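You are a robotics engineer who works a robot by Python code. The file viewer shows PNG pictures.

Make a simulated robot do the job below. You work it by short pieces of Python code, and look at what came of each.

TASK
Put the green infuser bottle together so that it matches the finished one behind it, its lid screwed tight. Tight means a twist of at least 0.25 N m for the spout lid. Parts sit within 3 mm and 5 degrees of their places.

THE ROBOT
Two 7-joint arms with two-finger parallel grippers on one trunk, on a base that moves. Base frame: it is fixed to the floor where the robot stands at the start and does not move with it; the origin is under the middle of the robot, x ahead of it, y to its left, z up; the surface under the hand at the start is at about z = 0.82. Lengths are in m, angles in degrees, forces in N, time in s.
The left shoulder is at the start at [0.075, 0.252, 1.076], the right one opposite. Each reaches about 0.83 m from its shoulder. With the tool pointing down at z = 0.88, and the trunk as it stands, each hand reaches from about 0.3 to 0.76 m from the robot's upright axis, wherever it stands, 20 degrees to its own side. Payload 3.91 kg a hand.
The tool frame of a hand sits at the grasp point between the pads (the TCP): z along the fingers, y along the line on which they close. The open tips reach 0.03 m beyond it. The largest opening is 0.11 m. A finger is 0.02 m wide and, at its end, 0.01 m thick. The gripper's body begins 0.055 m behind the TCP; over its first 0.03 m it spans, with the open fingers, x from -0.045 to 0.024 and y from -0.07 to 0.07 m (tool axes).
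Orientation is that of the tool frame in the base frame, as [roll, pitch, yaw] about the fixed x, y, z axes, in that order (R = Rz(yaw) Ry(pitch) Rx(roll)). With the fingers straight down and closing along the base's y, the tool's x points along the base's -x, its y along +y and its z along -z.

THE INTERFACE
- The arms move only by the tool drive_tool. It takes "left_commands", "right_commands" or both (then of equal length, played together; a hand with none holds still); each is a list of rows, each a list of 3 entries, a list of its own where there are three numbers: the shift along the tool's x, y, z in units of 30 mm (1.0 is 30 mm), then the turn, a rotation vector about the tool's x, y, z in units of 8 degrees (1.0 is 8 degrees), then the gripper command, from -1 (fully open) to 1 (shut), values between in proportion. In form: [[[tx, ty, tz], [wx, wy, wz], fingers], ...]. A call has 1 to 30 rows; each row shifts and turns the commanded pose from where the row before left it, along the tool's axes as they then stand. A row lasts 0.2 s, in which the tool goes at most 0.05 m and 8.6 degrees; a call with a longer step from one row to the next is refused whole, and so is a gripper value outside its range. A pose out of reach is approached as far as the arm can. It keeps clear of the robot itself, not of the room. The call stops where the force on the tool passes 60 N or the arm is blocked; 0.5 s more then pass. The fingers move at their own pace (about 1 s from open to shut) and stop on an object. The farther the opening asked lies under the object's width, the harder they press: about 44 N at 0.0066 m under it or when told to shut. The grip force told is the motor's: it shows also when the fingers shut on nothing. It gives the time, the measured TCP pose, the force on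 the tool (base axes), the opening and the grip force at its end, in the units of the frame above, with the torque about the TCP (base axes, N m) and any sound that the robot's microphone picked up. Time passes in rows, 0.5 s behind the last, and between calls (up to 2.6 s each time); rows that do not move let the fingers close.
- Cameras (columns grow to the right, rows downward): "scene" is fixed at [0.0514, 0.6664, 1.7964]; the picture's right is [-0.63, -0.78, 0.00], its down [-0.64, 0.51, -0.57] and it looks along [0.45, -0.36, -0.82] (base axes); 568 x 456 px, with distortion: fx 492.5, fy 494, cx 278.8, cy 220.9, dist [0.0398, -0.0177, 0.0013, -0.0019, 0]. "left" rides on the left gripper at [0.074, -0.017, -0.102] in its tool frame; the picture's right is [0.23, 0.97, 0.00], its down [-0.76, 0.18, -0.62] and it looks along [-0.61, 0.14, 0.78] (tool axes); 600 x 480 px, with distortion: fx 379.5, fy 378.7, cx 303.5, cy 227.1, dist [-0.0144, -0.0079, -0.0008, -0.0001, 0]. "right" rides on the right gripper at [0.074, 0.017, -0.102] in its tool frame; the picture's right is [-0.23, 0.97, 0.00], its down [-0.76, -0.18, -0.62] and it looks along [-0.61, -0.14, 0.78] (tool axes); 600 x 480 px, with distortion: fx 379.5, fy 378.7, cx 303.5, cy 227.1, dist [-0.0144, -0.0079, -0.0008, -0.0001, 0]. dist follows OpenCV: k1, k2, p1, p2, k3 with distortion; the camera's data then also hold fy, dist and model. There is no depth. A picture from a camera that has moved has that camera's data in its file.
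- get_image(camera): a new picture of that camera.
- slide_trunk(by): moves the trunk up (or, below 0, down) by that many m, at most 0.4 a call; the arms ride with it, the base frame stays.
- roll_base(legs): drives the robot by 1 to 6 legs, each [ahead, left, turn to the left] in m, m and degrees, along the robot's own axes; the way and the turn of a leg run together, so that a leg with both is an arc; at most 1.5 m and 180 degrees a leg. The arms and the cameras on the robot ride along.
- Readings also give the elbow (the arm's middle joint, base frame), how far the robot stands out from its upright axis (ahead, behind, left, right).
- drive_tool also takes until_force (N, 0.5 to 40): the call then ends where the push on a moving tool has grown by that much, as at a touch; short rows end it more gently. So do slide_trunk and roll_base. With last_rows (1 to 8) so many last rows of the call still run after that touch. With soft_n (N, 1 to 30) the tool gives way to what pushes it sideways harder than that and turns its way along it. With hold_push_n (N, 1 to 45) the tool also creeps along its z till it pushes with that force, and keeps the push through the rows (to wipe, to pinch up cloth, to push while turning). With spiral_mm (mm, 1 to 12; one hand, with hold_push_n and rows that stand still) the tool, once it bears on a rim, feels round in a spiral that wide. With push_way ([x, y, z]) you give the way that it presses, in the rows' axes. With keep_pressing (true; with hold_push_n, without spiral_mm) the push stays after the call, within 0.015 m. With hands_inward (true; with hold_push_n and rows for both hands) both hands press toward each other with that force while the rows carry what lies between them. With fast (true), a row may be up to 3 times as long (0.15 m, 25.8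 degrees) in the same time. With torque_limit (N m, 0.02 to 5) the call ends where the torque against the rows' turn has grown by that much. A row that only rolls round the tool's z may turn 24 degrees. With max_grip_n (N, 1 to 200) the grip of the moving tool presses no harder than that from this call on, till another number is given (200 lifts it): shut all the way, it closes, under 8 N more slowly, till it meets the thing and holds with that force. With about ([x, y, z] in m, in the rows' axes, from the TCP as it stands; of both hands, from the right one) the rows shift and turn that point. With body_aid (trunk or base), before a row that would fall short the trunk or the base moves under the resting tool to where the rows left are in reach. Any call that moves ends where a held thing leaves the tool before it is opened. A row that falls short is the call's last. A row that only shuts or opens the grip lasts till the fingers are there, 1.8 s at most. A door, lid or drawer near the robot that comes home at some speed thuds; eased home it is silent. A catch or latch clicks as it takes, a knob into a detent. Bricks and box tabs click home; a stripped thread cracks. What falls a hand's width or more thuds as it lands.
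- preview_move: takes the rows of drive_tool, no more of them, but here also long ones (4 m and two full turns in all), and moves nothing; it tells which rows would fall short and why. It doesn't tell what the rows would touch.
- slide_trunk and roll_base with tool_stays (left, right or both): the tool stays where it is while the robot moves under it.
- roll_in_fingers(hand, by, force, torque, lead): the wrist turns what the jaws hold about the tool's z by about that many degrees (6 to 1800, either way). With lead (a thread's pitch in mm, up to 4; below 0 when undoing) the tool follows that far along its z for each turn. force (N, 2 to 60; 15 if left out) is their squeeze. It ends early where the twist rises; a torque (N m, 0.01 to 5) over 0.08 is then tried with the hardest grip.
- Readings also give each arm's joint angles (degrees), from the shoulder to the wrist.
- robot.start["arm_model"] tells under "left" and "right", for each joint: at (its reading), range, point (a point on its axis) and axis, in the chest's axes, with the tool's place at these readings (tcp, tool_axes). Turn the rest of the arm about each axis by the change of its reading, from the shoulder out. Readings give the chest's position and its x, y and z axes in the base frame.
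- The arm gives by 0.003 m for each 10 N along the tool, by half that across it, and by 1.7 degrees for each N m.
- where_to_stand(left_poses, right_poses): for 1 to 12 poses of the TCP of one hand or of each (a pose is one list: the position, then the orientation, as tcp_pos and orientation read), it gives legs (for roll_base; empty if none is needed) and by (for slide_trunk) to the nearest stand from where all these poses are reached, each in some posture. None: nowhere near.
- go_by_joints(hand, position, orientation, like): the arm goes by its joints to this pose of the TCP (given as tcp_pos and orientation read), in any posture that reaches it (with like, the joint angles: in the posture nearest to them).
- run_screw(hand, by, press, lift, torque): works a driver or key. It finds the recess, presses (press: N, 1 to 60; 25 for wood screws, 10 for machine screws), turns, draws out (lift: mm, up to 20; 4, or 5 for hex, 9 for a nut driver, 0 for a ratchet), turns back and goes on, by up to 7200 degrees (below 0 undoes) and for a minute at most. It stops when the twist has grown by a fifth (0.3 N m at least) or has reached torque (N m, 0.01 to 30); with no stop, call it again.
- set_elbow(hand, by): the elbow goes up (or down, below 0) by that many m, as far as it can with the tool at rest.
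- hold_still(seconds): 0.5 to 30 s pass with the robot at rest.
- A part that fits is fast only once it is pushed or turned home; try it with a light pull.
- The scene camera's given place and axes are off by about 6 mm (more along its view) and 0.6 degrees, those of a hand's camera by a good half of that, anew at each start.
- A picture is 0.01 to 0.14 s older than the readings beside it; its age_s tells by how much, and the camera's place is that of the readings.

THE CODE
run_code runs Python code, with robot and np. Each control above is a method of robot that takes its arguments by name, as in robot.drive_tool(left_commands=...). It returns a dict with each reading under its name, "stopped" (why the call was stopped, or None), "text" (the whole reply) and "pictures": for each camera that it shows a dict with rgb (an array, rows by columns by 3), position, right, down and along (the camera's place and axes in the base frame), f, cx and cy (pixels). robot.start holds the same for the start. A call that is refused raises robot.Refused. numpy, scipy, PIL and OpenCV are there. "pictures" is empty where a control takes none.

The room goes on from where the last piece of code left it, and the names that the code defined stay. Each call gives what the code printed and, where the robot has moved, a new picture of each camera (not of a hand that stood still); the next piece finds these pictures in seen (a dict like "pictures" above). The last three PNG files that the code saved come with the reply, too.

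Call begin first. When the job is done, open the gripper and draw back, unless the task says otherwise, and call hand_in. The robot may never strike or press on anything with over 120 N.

Request:
begin()

```text
The code runs in /workdir/runs/start0.
time_s: 0.0
left_tcp_pos: [0.2749, 0.4157, 1.2054]
left_orientation: [180.0, 0.0, 180.0]
left_contact_force: [-1.0, 0.1, -0.7]
left_torque: [-0.01, -0.01, -0.01]
left_width: 0.11
left_grasp_force: 0.0
left_joint angles: [58.0, 126.9, 10.2, 111.4, 138.4, -109.3, 24.5]
left_elbow: [0.0114, 0.5133, 1.2733]
right_tcp_pos: [0.3656, 0.0034, 1.2566]
right_orientation: [180.0, 0.1, 179.9]
right_contact_force: [0.0, 0.8, -0.8]
right_torque: [-0.02, 0.01, 0.0]
right_width: 0.11
right_grasp_force: 0.0
right_joint angles: [161.7, 7.0, -73.1, 77.9, -51.4, 115.2, -93.9]
right_elbow: [0.3255, -0.2633, 1.3001]
trunk travel left (down, up): [-0.34, 0.174]
robot x, y, heading: [-0.0014, 0.0013, -0.2]
stands out: [0.418, 0.309, 0.594, 0.336]
chest position: [0.0576, 0.0007, 1.0872]
chest axes: [[0.8537, 0.0, -0.5207], [0.0, 1.0, 0.0], [0.5207, 0.0, 0.8537]]
at 0 s; pictures: scene, right, left
```

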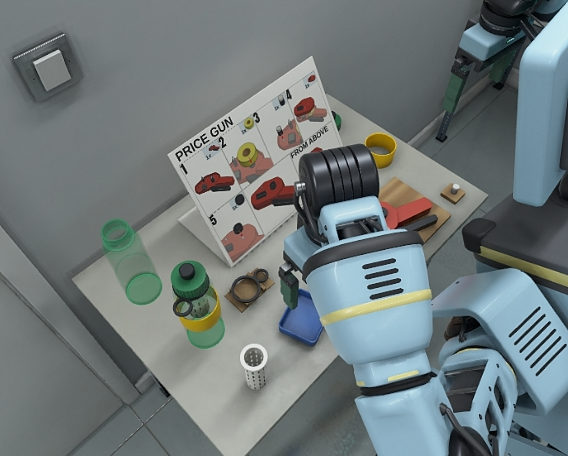

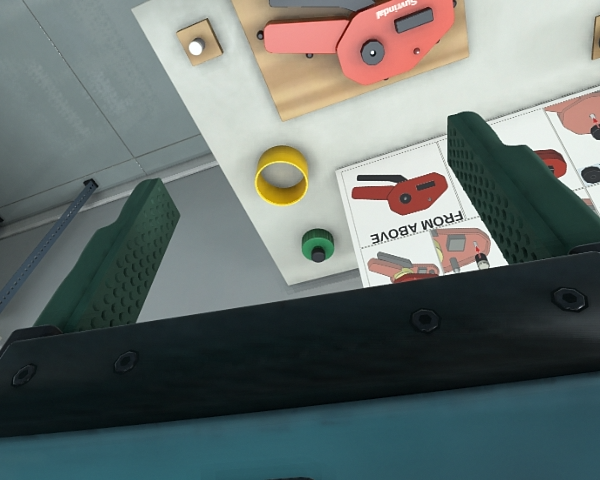

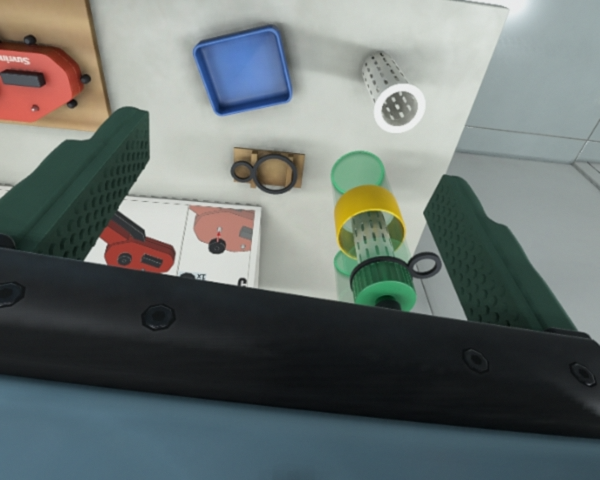

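```python
import cv2, json
from PIL import Image
s=robot.start
print(s.keys())
for k,v in s.items():
    if k not in('pictures',):
        print(k, v)
for c,p in s['pictures'].items():
    print(c,{k:v for k,v in p.items() if k!='rgb'})
def crop(rgb,x0,y0,x1,y1,sc,name):
    im=Image.fromarray(rgb[y0:y1,x0:x1]).resize((int((x1-x0)*sc),int((y1-y0)*sc)),Image.LANCZOS); im.save(name)
crop(s['pictures']['scene']['rgb'],60,190,340,420,4,'a.png')
crop(s['pictures']['left']['rgb'],200,20,480,330,3.5,'b.png')
crop(s['pictures']['right']['rgb'],150,0,450,300,3.5,'c.png')
```

```text
dict_keys(['stopped', 'text', 'time_s', 'left_tcp_pos', 'left_orientation', 'left_contact_force', 'left_torque', 'left_width', 'left_grasp_force', 'left_joint angles', 'left_elbow', 'right_tcp_pos', 'right_orientation', 'right_contact_force', 'right_torque', 'right_width', 'right_grasp_force', 'right_joint angles', 'right_elbow', 'trunk travel left (down, up)', 'robot x, y, heading', 'stands out', 'chest position', 'chest axes', 'pictures', 'arm_model'])
stopped None
text time_s: 0.0
left_tcp_pos: [0.2749, 0.4157, 1.2054]
left_orientation: [180.0, 0.0, 180.0]
left_contact_force: [-1.0, 0.1, -0.7]
left_torque: [-0.01, -0.01, -0.01]
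left_width: 0.11
left_grasp_force: 0.0
left_joint angles: [58.0, 126.9, 10.2, 111.4, 138.4, -109.3, 24.5]
left_elbow: [0.0114, 0.5133, 1.2733]
right_tcp_pos: [0.3656, 0.0034, 1.2566]
right_orientation: [180.0, 0.1, 179.9]
right_contact_force: [0.0, 0.8, -0.8]
right_torque: [-0.02, 0.01, 0.0]
right_width: 0.11
right_grasp_force: 0.0
right_joint angles: [161.7, 7.0, -73.1, 77.9, -51.4, 115.2, -93.9]
right_elbow: [0.3255, -0.2633, 1.3001]
trunk travel left (down, up): [-0.34, 0.174]
robot x, y, heading: [-0.0014, 0.0013, -0.2]
stands out: [0.418, 0.309, 0.594, 0.336]
chest position: [0.0576, 0.0007, 1.0872]
chest axes: [[0.8537, 0.0, -0.5207], [0.0, 1.0, 0.0], [0.5207, 0.0, 0.8537]]
time_s 0.0
left_tcp_pos [0.2749, 0.4157, 1.2054]
left_orientation [180.0, 0.0, 180.0]
left_contact_force [-1.0, 0.1, -0.7]
left_torque [-0.01, -0.01, -0.01]
left_width 0.11
left_grasp_force 0.0
left_joint angles [58.0, 126.9, 10.2, 111.4, 138.4, -109.3, 24.5]
left_elbow [0.0114, 0.5133, 1.2733]
right_tcp_pos [0.3656, 0.0034, 1.2566]
right_orientation [180.0, 0.1, 179.9]
right_contact_force [0.0, 0.8, -0.8]
right_torque [-0.02, 0.01, 0.0]
right_width 0.11
right_grasp_force 0.0
right_joint angles [161.7, 7.0, -73.1, 77.9, -51.4, 115.2, -93.9]
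right_elbow [0.3255, -0.2633, 1.3001]
trunk travel left (down, up) [-0.34, 0.174]
robot x, y, heading [-0.0014, 0.0013, -0.2]
stands out [0.418, 0.309, 0.594, 0.336]
chest position [0.0576, 0.0007, 1.0872]
chest axes [[0.8537, 0.0, -0.5207], [0.0, 1.0, 0.0], [0.5207, 0.0, 0.8537]]
arm_model {'left': {'at': [57.97, 126.93, 10.18, 111.43, 138.45, -109.25, 24.53], 'range': [[-66.0, 170.0], [-23.0, 147.0], [-147.0, 147.0], [2.0, 144.0], [-164.0, 164.0], [-115.0, 115.0], [-172.0, 172.0]], 'point': [[0.02, 0.182, 0.0], [0.02, 0.252, 0.0], [-0.0309, 0.3318, 0.0318], [-0.1374, 0.5149, 0.1333], [-0.0921, 0.4976, 0.224], [0.025, 0.4159, 0.3764], [0.0537, 0.416, 0.3296]], 'axis': [[0.0, -1.0, 0.0], [0.5304, 0.0, 0.8478], [0.5093, -0.7994, -0.3187], [0.7607, 0.5914, -0.2675], [-0.5606, 0.3909, -0.73], [-0.3523, -0.9104, -0.217], [-0.5226, -0.001, 0.8526]], 'slides': [False, False, False, False, False, False, False], 'tcp': [0.1243, 0.4161, 0.2145], 'tool_axes': [[-0.8526, -0.0016, -0.5226], [-0.0019, 1.0, 0.0], [0.5226, 0.001, -0.8526]]}, 'right': {'at': [161.72, 6.99, -73.05, 77.92, -51.35, 115.16, -93.87], 'range': [[-66.0, 170.0], [-23.0, 147.0], [-147.0, 147.0], [2.0, 144.0], [-164.0, 164.0], [-115.0, 115.0], [-172.0, 172.0]], 'point': [[0.02, -0.182, 0.0], [0.02, -0.252, 0.0], [0.0511, -0.2642, 0.0941], [0.1164, -0.264, 0.3197], [0.1104, -0.1848, 0.3849], [0.0749, 0.0038, 0.4674], [0.1036, 0.0038, 0.4205]], 'axis': [[0.0, -1.0, 0.0], [0.9495, 0.0, -0.3137], [0.3113, -0.1218, 0.9425], [-0.9194, -0.2893, 0.2663], [-0.1697, 0.9029, 0.3949], [-0.8513, 0.0676, -0.5204], [0.5216, 0.0003, -0.8532]], 'slides': [False, False, False, False, False, False, False], 'tcp': [0.174, 0.0039, 0.3053], 'tool_axes': [[-0.8532, 0.0, -0.5216], [-0.0001, 1.0, 0.0003], [0.5216, 0.0003, -0.8532]]}}
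scene {'position': array([0.0514, 0.6664, 1.7964]), 'right': array([-0.6265, -0.7794,  0.    ]), 'down': array([-0.6397,  0.5141, -0.5714]), 'along': array([ 0.4454, -0.358 , -0.8207]), 'f': 492.5, 'cx': 278.8, 'cy': 220.9, 'fy': 494.0, 'dist': array([ 0.0398, -0.0177,  0.0013, -0.0019,  0.    ]), 'model': 'radial', 'age_s': 0.104}
right {'position': array([0.2919, 0.0209, 1.3579]), 'right': array([ 2.274e-01,  9.737e-01, -4.000e-04]), 'down': array([ 0.7608, -0.1775,  0.6243]), 'along': array([ 0.6079, -0.1423, -0.7812]), 'f': 379.5, 'cx': 303.5, 'cy': 227.1, 'fy': 378.7, 'dist': array([-0.0144, -0.0079, -0.0008, -0.0001,  0.    ]), 'model': 'radial', 'age_s': 0.093}
left {'position': array([0.2007, 0.3984, 1.3064]), 'right': array([-2.282e-01,  9.736e-01, -5.000e-04]), 'down': array([0.761 , 0.1786, 0.6235]), 'along': array([ 0.6072,  0.142 , -0.7818]), 'f': 379.5, 'cx': 303.5, 'cy': 227.1, 'fy': 378.7, 'dist': array([-0.0144, -0.0079, -0.0008, -0.0001,  0.    ]), 'model': 'radial', 'age_s': 0.1}
at 0 s; pictures: a.png, b.png, c.png
```

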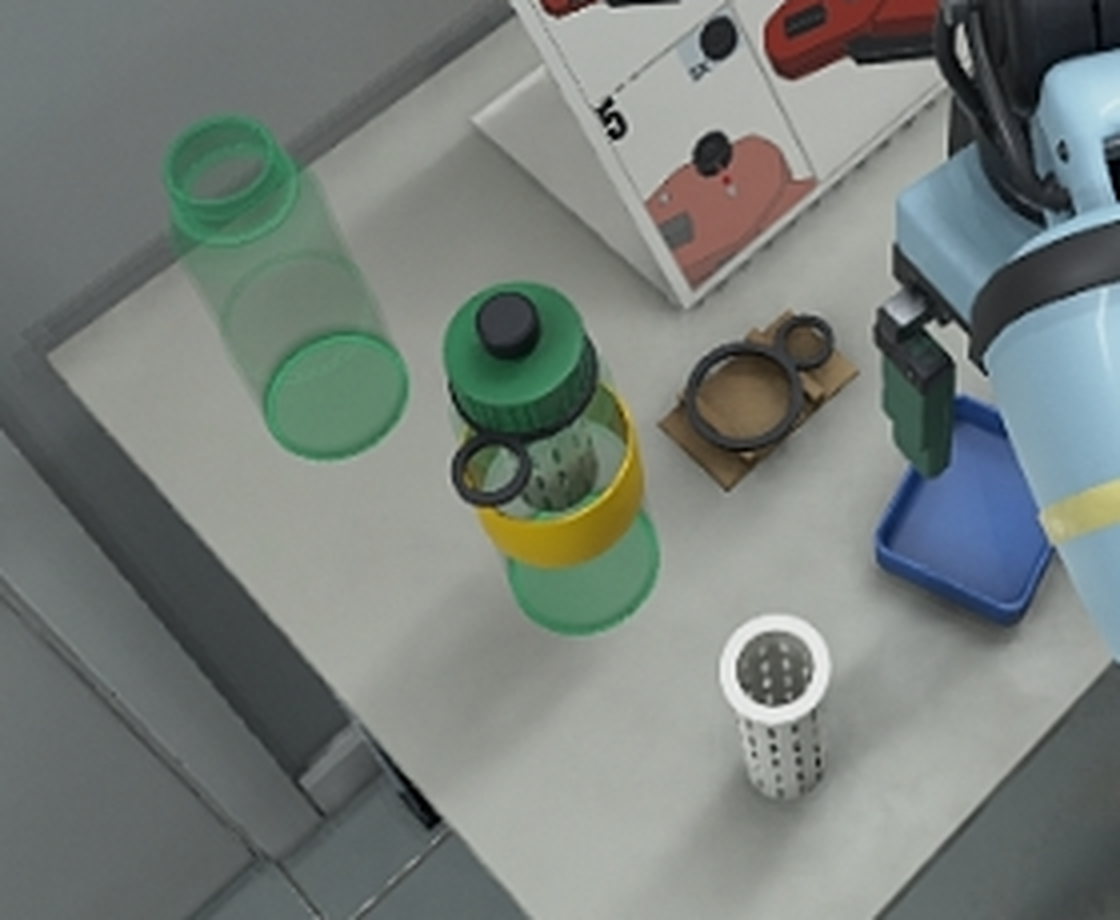

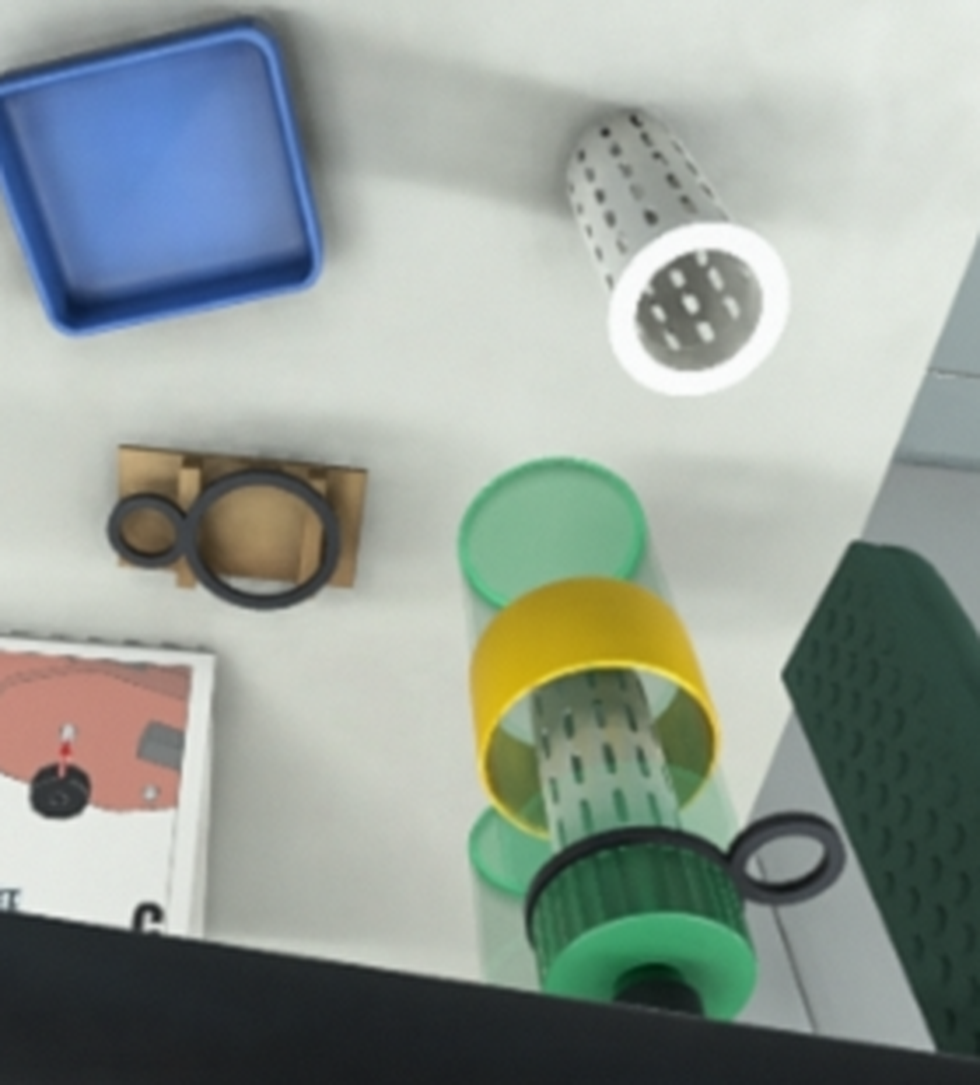

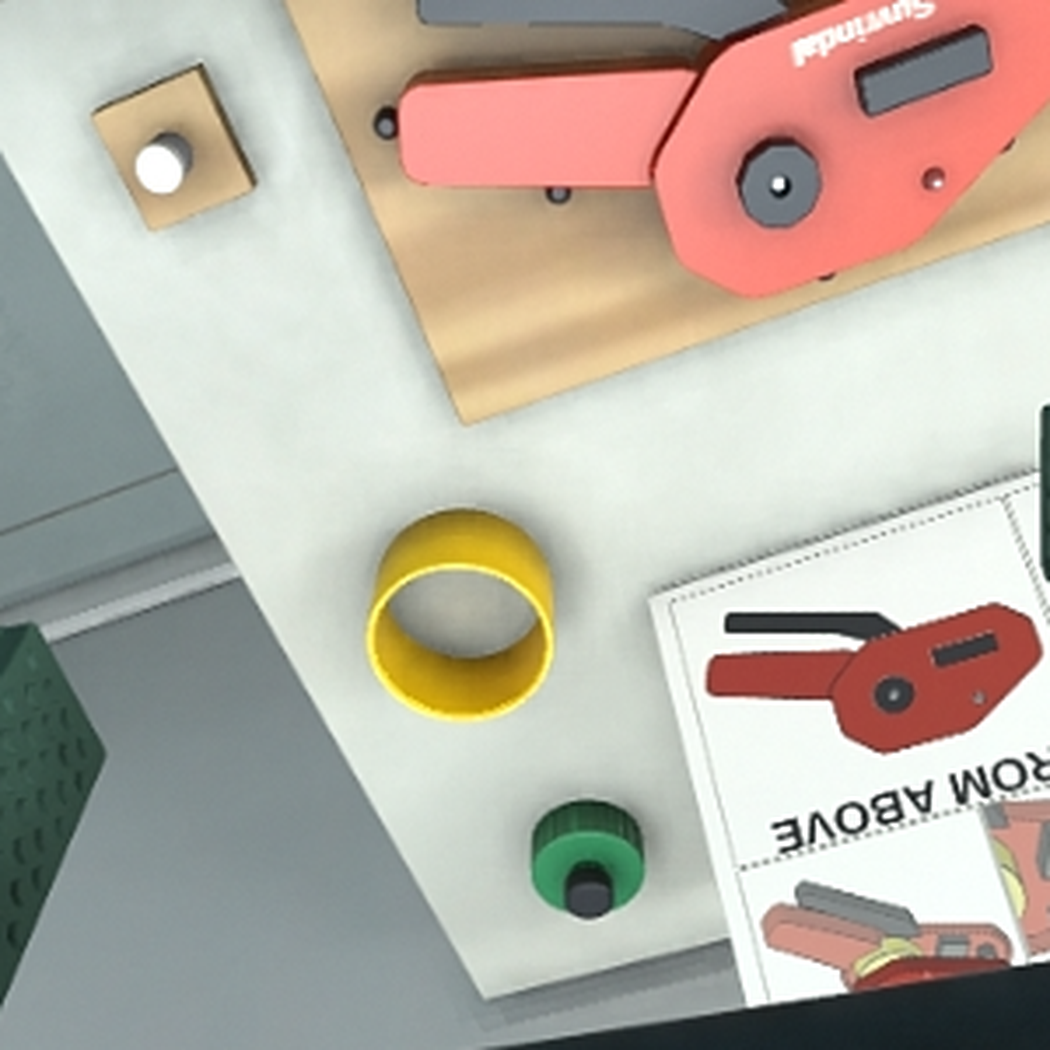

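```python
from scipy.spatial.transform import Rotation as Rot
from scipy.optimize import least_squares
np.set_printoptions(precision=4,suppress=True)
def KD(c):
    return np.array([[c['f'],0,c['cx']],[0,c.get('fy',c['f']),c['cy']],[0,0,1.]]), np.array(c['dist'],float)
def Rc(c):
    R=np.array([c['right'],c['down'],c['along']],float)
    U,_,Vt=np.linalg.svd(R); return U@Vt
def ray(c,u,v):
    K,D=KD(c); p=cv2.undistortPoints(np.array([[[u,v]]],float),K,D)[0,0]
    d=Rc(c).T@np.array([p[0],p[1],1.]); return np.array(c['position'],float), d/np.linalg.norm(d)
def onz(c,u,v,z):
    o,d=ray(c,u,v); return o+d*(z-o[2])/d[2]
def proj(c,P):
    P=np.atleast_2d(np.array(P,float)); K,D=KD(c)
    Q=(P-np.array(c['position']))@Rc(c).T
    return cv2.projectPoints(Q,np.zeros(3),np.zeros(3),K,D)[0][:,0]
def tri(obs):
    A=np.zeros((3,3));b=np.zeros(3)
    for c,u,v in obs:
        o,d=ray(c,u,v); M=np.eye(3)-np.outer(d,d); A+=M;b+=M@o
    P=np.linalg.solve(A,b)
    return P,[np.round(proj(c,P)[0]-[u,v],1) for c,u,v in obs]
P0=robot.start['pictures']; S,L,R_=P0['scene'],P0['left'],P0['right']
def a(u,v): return (60+u/4-.375,190+v/4-.375)
def b(u,v): return (200+u/3.5-.36,20+v/3.5-.36)
def c_(u,v): return (150+u/3.5-.36,v/3.5-.36)
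print('basket top',tri([(S,*a(775,669)),(L,*b(699,309))]))
print('ref base',tri([(S,*a(584,566)),(L,*b(553,537))]))
print('loop big',tri([(S,*a(744,396)),(L,*b(262,538))]))
print('loop small',tri([(S,*a(805,342)),(L,*b(148,530))]))
print('ref loop small',tri([(S,*a(491,469)),(L,*b(787,858))]))
print('bottle base',onz(S,*a(336,396),0.822))
print('ref base',onz(S,*a(584,566),0.822))
print('sleeve top',tri([(S,381,143),(R_,*c_(461,641))]))
print('lid',onz(R_,*c_(588,868),0.845))
for p in [(72,279),(222,455),(487,195)]: print('table',onz(S,*p,0.82))
print('table',onz(R_,289,285,0.82),onz(R_,133,8,0.82),onz(L,508,8,0.82))
for p in [(232,266),(178,220)]: print('card',onz(S,*p,0.82))
print('card', onz(R_,336,170,0.82),onz(L,261,206,0.82))
```

```text
basket top (array([0.3095, 0.5152, 0.9622]), [array([-0. , -0.1]), array([ 0. , -0.1])])
ref base (array([0.4523, 0.5362, 0.8364]), [array([0. , 0.1]), array([-0. ,  0.1])])
loop big (array([0.4701, 0.4201, 0.8539]), [array([0.1, 0.3]), array([-0.3,  0.4])])
loop small (array([0.4737, 0.3764, 0.8583]), [array([0. , 0.2]), array([-0.2,  0.2])])
ref loop small (array([0.4249, 0.5708, 1.0428]), [array([0.1, 0.4]), array([-0.4,  0.5])])
bottle base [0.6252 0.5849 0.822 ]
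ref base [0.4585 0.5343 0.822 ]
sleeve top (array([ 0.5663, -0.076 ,  0.8935]), [array([-0.1, -0.1]), array([-0. , -0.3])])
lid [ 0.7432 -0.0585  0.845 ]
table [0.7464 0.695  0.82  ]
table [0.2457 0.6411 0.82  ]
table [ 0.317  -0.2142  0.82  ]
table [ 0.8533 -0.1412  0.82  ] [ 0.3205 -0.2047  0.82  ] [0.2167 0.6395 0.82  ]
card [0.5509 0.4011 0.82  ]
card [0.7357 0.4283 0.82  ]
card [0.6069 0.0012 0.82  ] [0.5524 0.4121 0.82  ]
at 0 s; pictures: none, as the robot has not moved
```

```python
from scipy.spatial.transform import Slerp
last=dict(robot.start)
def upd(r):
    global last
    for k,v in r.items():
        if k!='pictures': last[k]=v
    return r
def pose(h,r=None):
    r=r or last
    return np.array(r[h+'_tcp_pos'],float), Rot.from_euler('xyz',r[h+'_orientation'],degrees=True).as_matrix()
def eul(R): return Rot.from_matrix(R).as_euler('xyz',degrees=True)
def Rz(d): return Rot.from_euler('z',d,degrees=True).as_matrix()
def Ry(d): return Rot.from_euler('y',d,degrees=True).as_matrix()
def Rx(d): return Rot.from_euler('x',d,degrees=True).as_matrix()
DOWN=np.diag([-1.,1,-1])
def down(yaw=0,pitch=0):  # pitch>0: fingers lean ahead
    return Rz(yaw)@Ry(-pitch)@DOWN
def gw(w): return float(np.clip(1-2*w/0.11,-1,1))
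G={'left':-1.,'right':-1.}
def mkrows(p0,R0,p1,R1,g,step=0.03,ang=7,n=None):
    p1=np.array(p1,float)
    rv=Rot.from_matrix(R0.T@R1).as_rotvec()
    if n is None: n=max(1,int(np.ceil(max(np.linalg.norm(p1-p0)/step,np.degrees(np.linalg.norm(rv))/ang))))
    rows=[];R=R0.copy();dR=Rot.from_rotvec(rv/n).as_matrix()
    for i in range(n):
        t=R.T@((p1-p0)/n)
        rows.append([(t/0.03).tolist(),(np.degrees(rv/n)/8).tolist(),g]); R=R@dR
    return rows
def show(r,h):
    print(h,'t',r['time_s'],'p',r[h+'_tcp_pos'],'o',r[h+'_orientation'],'F',r[h+'_contact_force'],'T',r[h+'_torque'],'w',r[h+'_width'],'gf',r[h+'_grasp_force'],'| stop:',r['stopped'])
    extra=[l for l in r['text'].split('\n') if not any(l.startswith(k) for k in('time_s','left_','right_','trunk travel','robot x','stands out','chest'))]
    if extra: print('   ',extra)
def drive(h,rows,quiet=False,**kw):
    for i in range(0,len(rows),30):
        r=upd(robot.drive_tool(**{h+'_commands':rows[i:i+30]},**kw))
        if r['stopped']: break
    G[h]=rows[-1][2]
    if not quiet: show(r,h)
    return r
def goto(h,p,R=None,g=None,step=0.03,ang=7,quiet=False,**kw):
    p0,R0=pose(h)
    if R is None: R=R0
    if g is None: g=G[h]
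    return drive(h,mkrows(p0,R0,p,R,g,step,ang),quiet=quiet,**kw)
def prev(h,*wps):
    p0,R0=pose(h); rows=[]
    for p,R in wps:
        rows+=mkrows(p0,R0,p,R,G[h],0.08,20); p0,R0=np.array(p,float),R
    r=robot.preview_move(**{h+'_commands':rows}); print(len(rows),r['text']); return r
V={}
def snap(cam,name):
    r=robot.get_image(camera=cam); c=r['pictures'][cam]
    if cam!='scene': c['tcp']=pose(cam)
    V[name]=c; return c
V['L0']=L;L['tcp']=pose('left');V['R0']=R_;R_['tcp']=pose('right');V['S0']=S
# card top corners
for (u,v),base in (((168,152),np.array([0.55,0.405])),((312,57),np.array([0.60,0.0]))):
    o,d=ray(S,u,v); n=np.array([-0.1,0.995]); t=((base-o[:2])@n)/(d[:2]@n); print('card top',o+t*d)
o,d=ray(S,*a(222,166)); t=((np.array([0.62,0.585])-o[:2])@d[:2])/(d[:2]@d[:2]); print('bottle top',o+t*d)
o,d=ray(S,*a(507,318)); t=((np.array([0.452,0.536])-o[:2])@d[:2])/(d[:2]@d[:2]); print('ref top',o+t*d)
prev('left',([0.43,0.54,1.23],down(0)))
Image.fromarray(S['rgb']).resize((1136,912),Image.LANCZOS).save('a.png')
```

```text
card top [0.7029 0.4204 1.0808]
card top [0.7419 0.0143 1.087 ]
bottle top [0.6202 0.5863 1.0558]
ref top [0.4522 0.5365 1.0945]
3 every row is in reach
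at 0 s; pictures: scene, a.png
```

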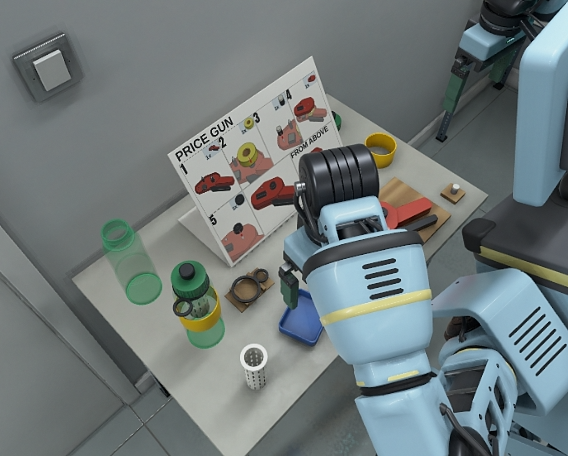

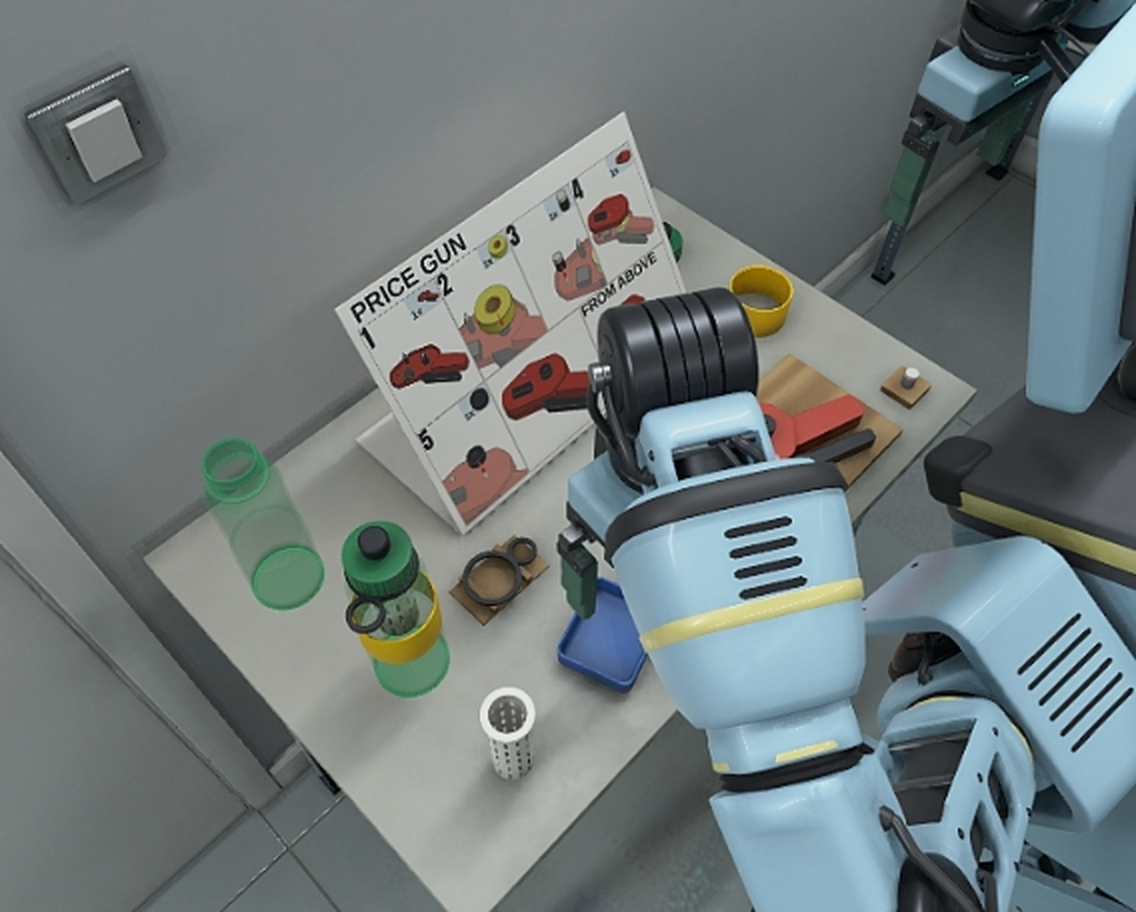

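```python
goto('left',[0.33,0.54,1.22],down(0,10)); snap('left','L1')
goto('left',[0.45,0.55,1.22],down(0,10)); snap('left','L2')
def save(name,fn,box=None,sc=2,rot=False):
    rgb=V[name]['rgb']
    if box is None: box=(0,0,rgb.shape[1],rgb.shape[0])
    crop(rgb,*box,sc,fn)
save('L1','a.png',(100,0,500,330),3); save('L2','b.png',(100,0,500,330),3)
```

```text
left t 1.6 p [0.328, 0.5425, 1.22] o [179.8, 10.1, 179.8] F [-1.0, -0.3, 0.2] T [0.03, 0.02, -0.04] w 0.11 gf 0.0 | stop: None
    ["left joints allow a turn about the tool's z of: [180.0, -180.0]"]
left t 3.1 p [0.4513, 0.5493, 1.2191] o [179.9, 9.9, -179.8] F [-0.5, 0.6, -0.2] T [0.01, 0.0, -0.03] w 0.11 gf 0.0 | stop: None
    ["left joints allow a turn about the tool's z of: [170.0, -190.0]"]
at 3 s; pictures: scene, left, a.png, b.png
```

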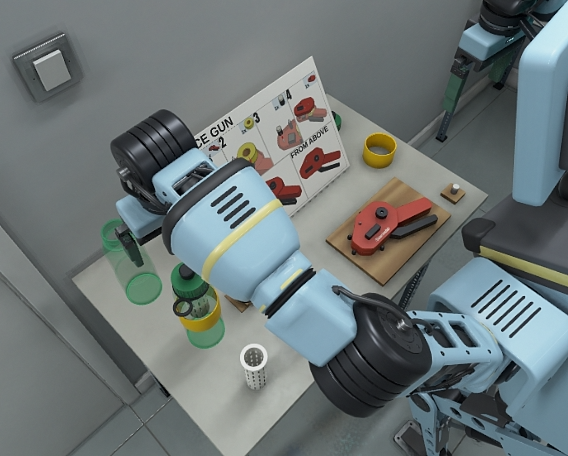

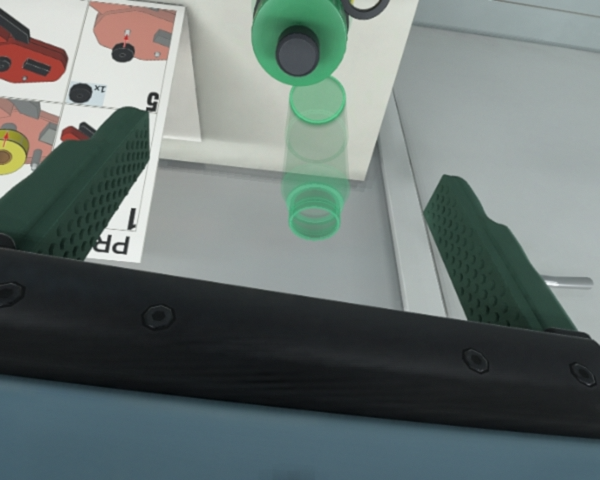

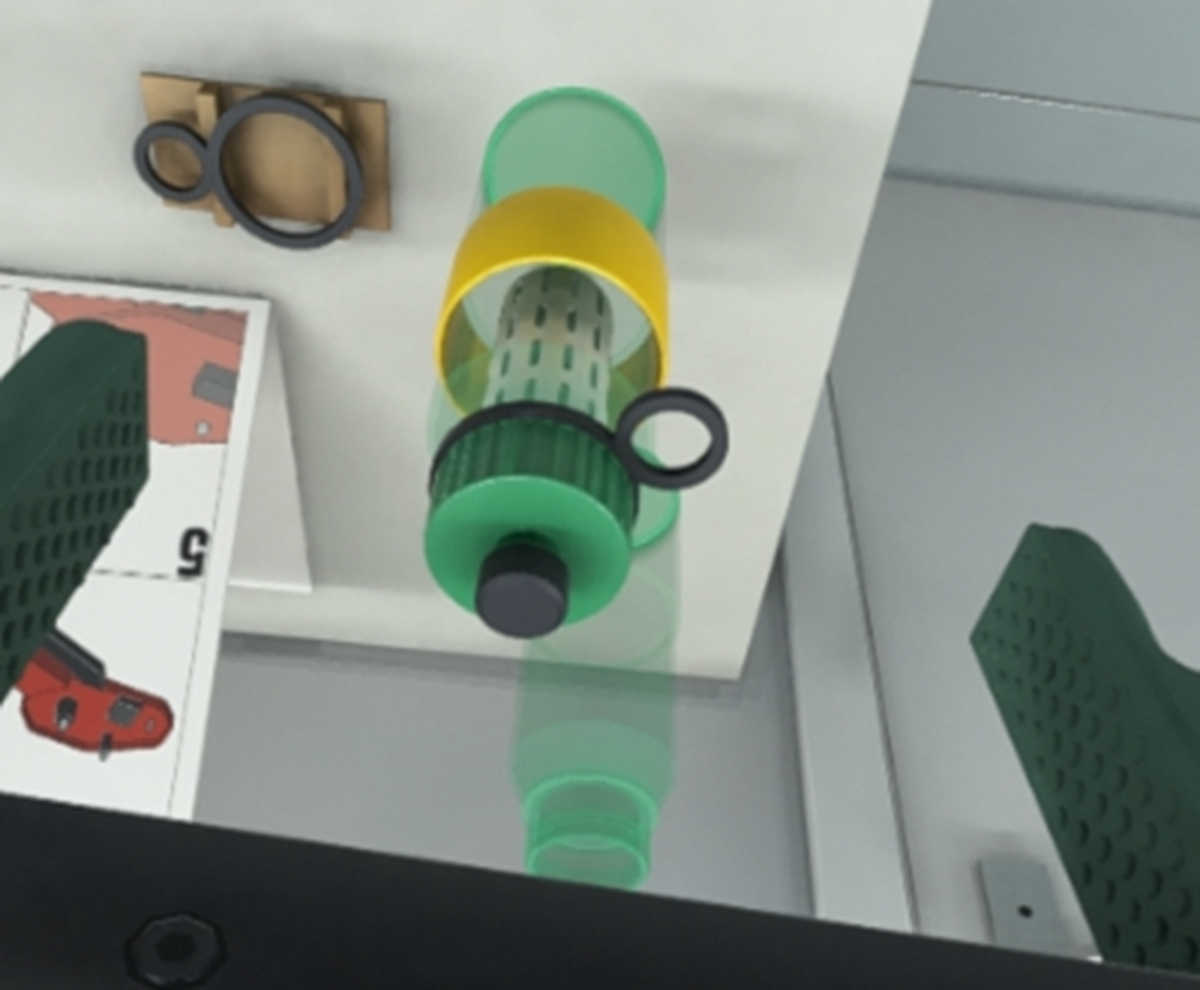

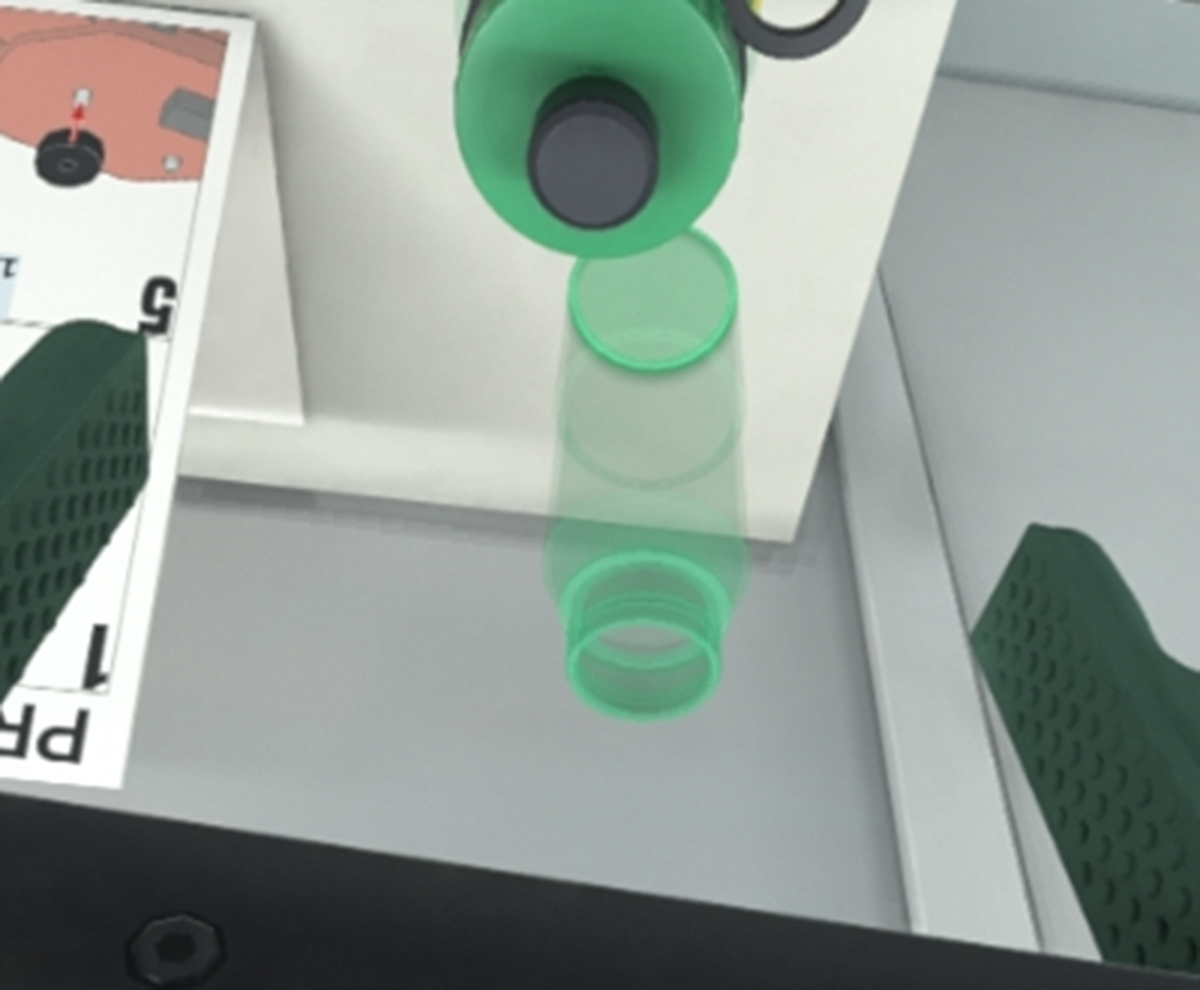

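```python
import time
def camtool(c):
    p,R=c['tcp']; return R.T@(np.array(c['position'])-p), R.T@Rc(c).T
CT={'left':camtool(V['L0']),'right':camtool(V['R0'])}
print(CT, camtool(V['L1']), camtool(V['L2']))
def lookpose(h,target,R,d,px=(300,140)):
    t,Q=CT[h]; v=np.array([(px[0]-303.5)/379.5,(px[1]-227.1)/378.7,1]); v/=np.linalg.norm(v)
    cam=np.array(target)-d*(R@Q@v); return cam-R@t
goto('right',[0.40,-0.22,1.25],down(0,0)); snap('right','R1')
T=[0.63,0.24,0.93]
cands=[(0,10,0),(-35,15,0),(-60,5,0),(25,15,0),(0,35,0),(-25,30,0),(0,-5,0)]
for y,p,r in cands:
    R=down(y,p); print(y,p,lookpose('left',T,R,0.40))
prev('left',*[(lookpose('left',T,down(y,p),0.40),down(y,p)) for y,p,r in cands])
```

```text
{'left': (array([ 0.0742, -0.0173, -0.101 ]), array([[ 0.2282, -0.7611, -0.6072],
       [ 0.9736,  0.1787,  0.142 ],
       [ 0.0004, -0.6236,  0.7818]])), 'right': (array([ 0.0736,  0.0174, -0.1014]), array([[-0.2258, -0.7622, -0.6067],
       [ 0.9742, -0.1761, -0.1412],
       [ 0.0008, -0.623 ,  0.7822]]))} (array([ 0.0723, -0.0193, -0.1021]), array([[ 0.2271, -0.7612, -0.6074],
       [ 0.9739,  0.1776,  0.1415],
       [ 0.0002, -0.6237,  0.7817]])) (array([ 0.0725, -0.0179, -0.1027]), array([[ 0.2273, -0.7622, -0.6061],
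       [ 0.9738,  0.1788,  0.1404],
       [ 0.0014, -0.6222,  0.7829]]))
right t 5.2 p [0.397, -0.1902, 1.249] o [179.8, 0.1, -179.9] F [0.4, -0.3, 0.0] T [0.01, 0.01, -0.01] w 0.11 gf 0.0 | stop: None
    ['right hand out of reach, approached as far as the arm can: row 8 (row 8: joint 1, 6 at its end (1 is at the shoulder); short by 0.028 m and 0.0 degrees)', "right joints allow a turn about the tool's z of: [280.0, -50.0]"]
0 10 [0.4913 0.2215 1.1692]
-35 15 [0.4891 0.316  1.1562]
-60 5 [0.5553 0.3324 1.1804]
25 15 [0.4937 0.156  1.1562]
0 35 [0.4032 0.2215 1.0882]
-25 30 [0.4299 0.3129 1.1073]
0 -5 [0.5579 0.2215 1.1969]
21 left hand would fall short: row 14, 21 (row 14: joint 2 at its end (1 is at the shoulder); short by 0.015 m and 7.0 degrees; another posture of the arm reaches the last pose; with body_aid the robot looks for a place from which the rows are in reach)
at 5 s; pictures: scene, right
```

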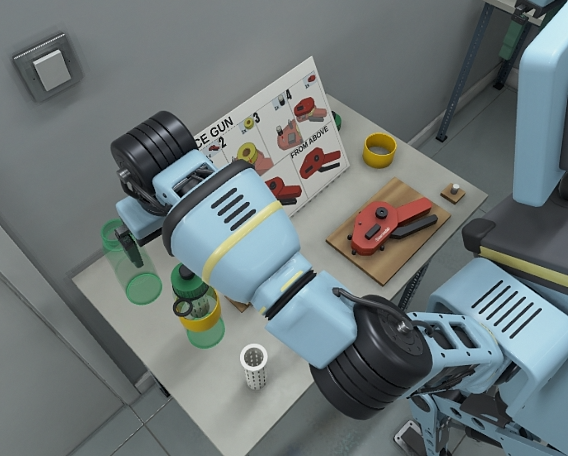

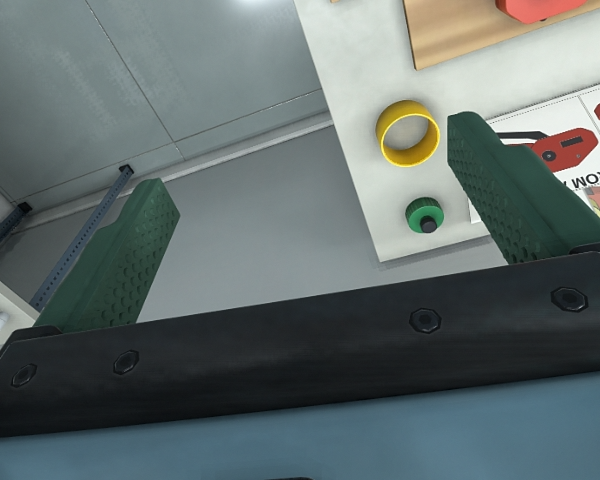

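```python
STAT={'left':[],'right':[]}
def snap(cam,name):
    r=robot.get_image(camera=cam); c=r['pictures'][cam]
    if cam!='scene':
        c['tcp']=pose(cam); c['hand']=cam; STAT[cam].append(camtool(c))
    V[name]=c; return c
goto('left',[0.46,0.40,1.21],down(0,10),quiet=True)
for i,(y,p) in enumerate([(0,10),(-35,15),(-60,5),(-25,28),(0,25),(25,15),(0,0)]):
    R=down(y,p); P=lookpose('left',T,R,0.40); P[2]=max(P[2],1.15)
    r=goto('left',P,R); print(r['left_elbow'],r['left_joint angles'],list(r['pictures'].keys())); snap('left','LC%d'%i)
def sheet(names,fn,cols=3,h=330):
    ims=[V[n]['rgb'][:h] for n in names]
    while len(ims)%cols: ims.append(np.zeros_like(ims[0]))
    Image.fromarray(np.vstack([np.hstack(ims[i:i+cols]) for i in range(0,len(ims),cols)])).save(fn)
sheet(['LC%d'%i for i in range(7)],'a.png')
for t,Q in STAT['left']: print(t,Q[:,2],Q[:,0])
```

```text
left t 8.9 p [0.4892, 0.2206, 1.172] o [-179.8, 9.9, -180.0] F [-0.3, 0.0, 0.3] T [0.05, 0.01, -0.02] w 0.11 gf 0.1 | stop: None
    ["left joints allow a turn about the tool's z of: [230.0, -130.0]"]
[0.2355, 0.4323, 1.306] [-0.5, 142.9, 59.0, 95.4, 126.8, -89.0, 47.5] []
left t 10.6 p [0.4897, 0.3149, 1.1564] o [-179.9, 15.1, 144.8] F [0.0, -0.3, -0.1] T [0.0, 0.0, 0.0] w 0.11 gf 0.0 | stop: None
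    ["left joints allow a turn about the tool's z of: [180.0, -190.0]"]
[0.2059, 0.5084, 1.2408] [-2.8, 125.1, 61.3, 97.7, 121.3, -89.9, 3.7] []
left t 11.9 p [0.5528, 0.3341, 1.1792] o [-179.9, 5.2, 119.8] F [-1.1, 0.0, -0.1] T [-0.01, -0.01, 0.03] w 0.11 gf 0.0 | stop: None
    ["left joints allow a turn about the tool's z of: [140.0, -210.0]"]
[0.2739, 0.4471, 1.2618] [-12.9, 139.5, 64.2, 69.1, 122.4, -103.3, -33.9] []
left t 13.6 p [0.4392, 0.312, 1.1487] o [179.9, 28.2, 155.1] F [-0.3, 0.7, -0.1] T [-0.02, -0.02, 0.01] w 0.11 gf 0.0 | stop: None
    ["left joints allow a turn about the tool's z of: [200.0, -150.0]"]
[0.1544, 0.5478, 1.1994] [4.7, 111.7, 63.0, 117.6, 113.2, -83.0, 23.7] []
left t 14.9 p [0.432, 0.2184, 1.1481] o [179.3, 24.8, 179.9] F [0.3, 0.1, -0.3] T [0.02, -0.03, 0.04] w 0.11 gf 0.0 | stop: None
    ["left joints allow a turn about the tool's z of: [240.0, -120.0]"]
[0.1927, 0.4785, 1.2909] [5.8, 132.6, 62.1, 120.1, 113.8, -80.8, 64.2] []
left t 16.2 p [0.4891, 0.164, 1.1593] o [-179.5, 15.7, -157.2] F [-0.4, 0.2, -0.2] T [-0.03, 0.01, 0.04] w 0.11 gf 0.1 | stop: None
    ['left hand out of reach, approached as far as the arm can: row 4 (row 4: joint 2 at its end (1 is at the shoulder); short by 0.009 m and 2.0 degrees)', "left joints allow a turn about the tool's z of: [260.0, -80.0]"]
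[0.3037, 0.4071, 1.2633] [-18.2, 146.8, 84.3, 97.7, 110.1, -100.5, 86.3] []
left t 17.4 p [0.5242, 0.2072, 1.18] o [179.7, 4.0, -174.4] F [0.7, -0.1, 0.6] T [0.0, -0.05, 0.02] w 0.11 gf 0.2 | stop: None
    ['left hand out of reach, approached as far as the arm can: row 4 (row 4: joint 2 at its end (1 is at the shoulder); short by 0.021 m and 7.0 degrees)', "left joints allow a turn about the tool's z of: [230.0, -110.0]"]
[0.3137, 0.4097, 1.2435] [-23.2, 146.7, 87.5, 80.4, 113.8, -109.1, 56.0] []
[ 0.0744 -0.0167 -0.1023] [-0.6077  0.1397  0.7818] [0.2263 0.974  0.0018]
[ 0.0741 -0.0168 -0.1009] [-0.6068  0.1418  0.7821] [ 0.2262  0.9741 -0.0011]
[ 0.073  -0.0183 -0.1018] [-0.6069  0.1455  0.7814] [ 0.2309  0.973  -0.0018]
[ 0.0744 -0.0177 -0.1017] [-0.6065  0.1434  0.7821] [ 0.2289  0.9734 -0.0009]
[ 0.0734 -0.0179 -0.1011] [-0.607   0.1418  0.7819] [ 0.2271  0.9739 -0.0002]
[ 0.0734 -0.0168 -0.1018] [-0.605   0.1399  0.7838] [0.2268 0.9739 0.0012]
[ 0.0744 -0.0163 -0.1009] [-0.6078  0.1404  0.7816] [0.2268 0.9739 0.0014]
at 17 s; pictures: scene, left, a.png
```

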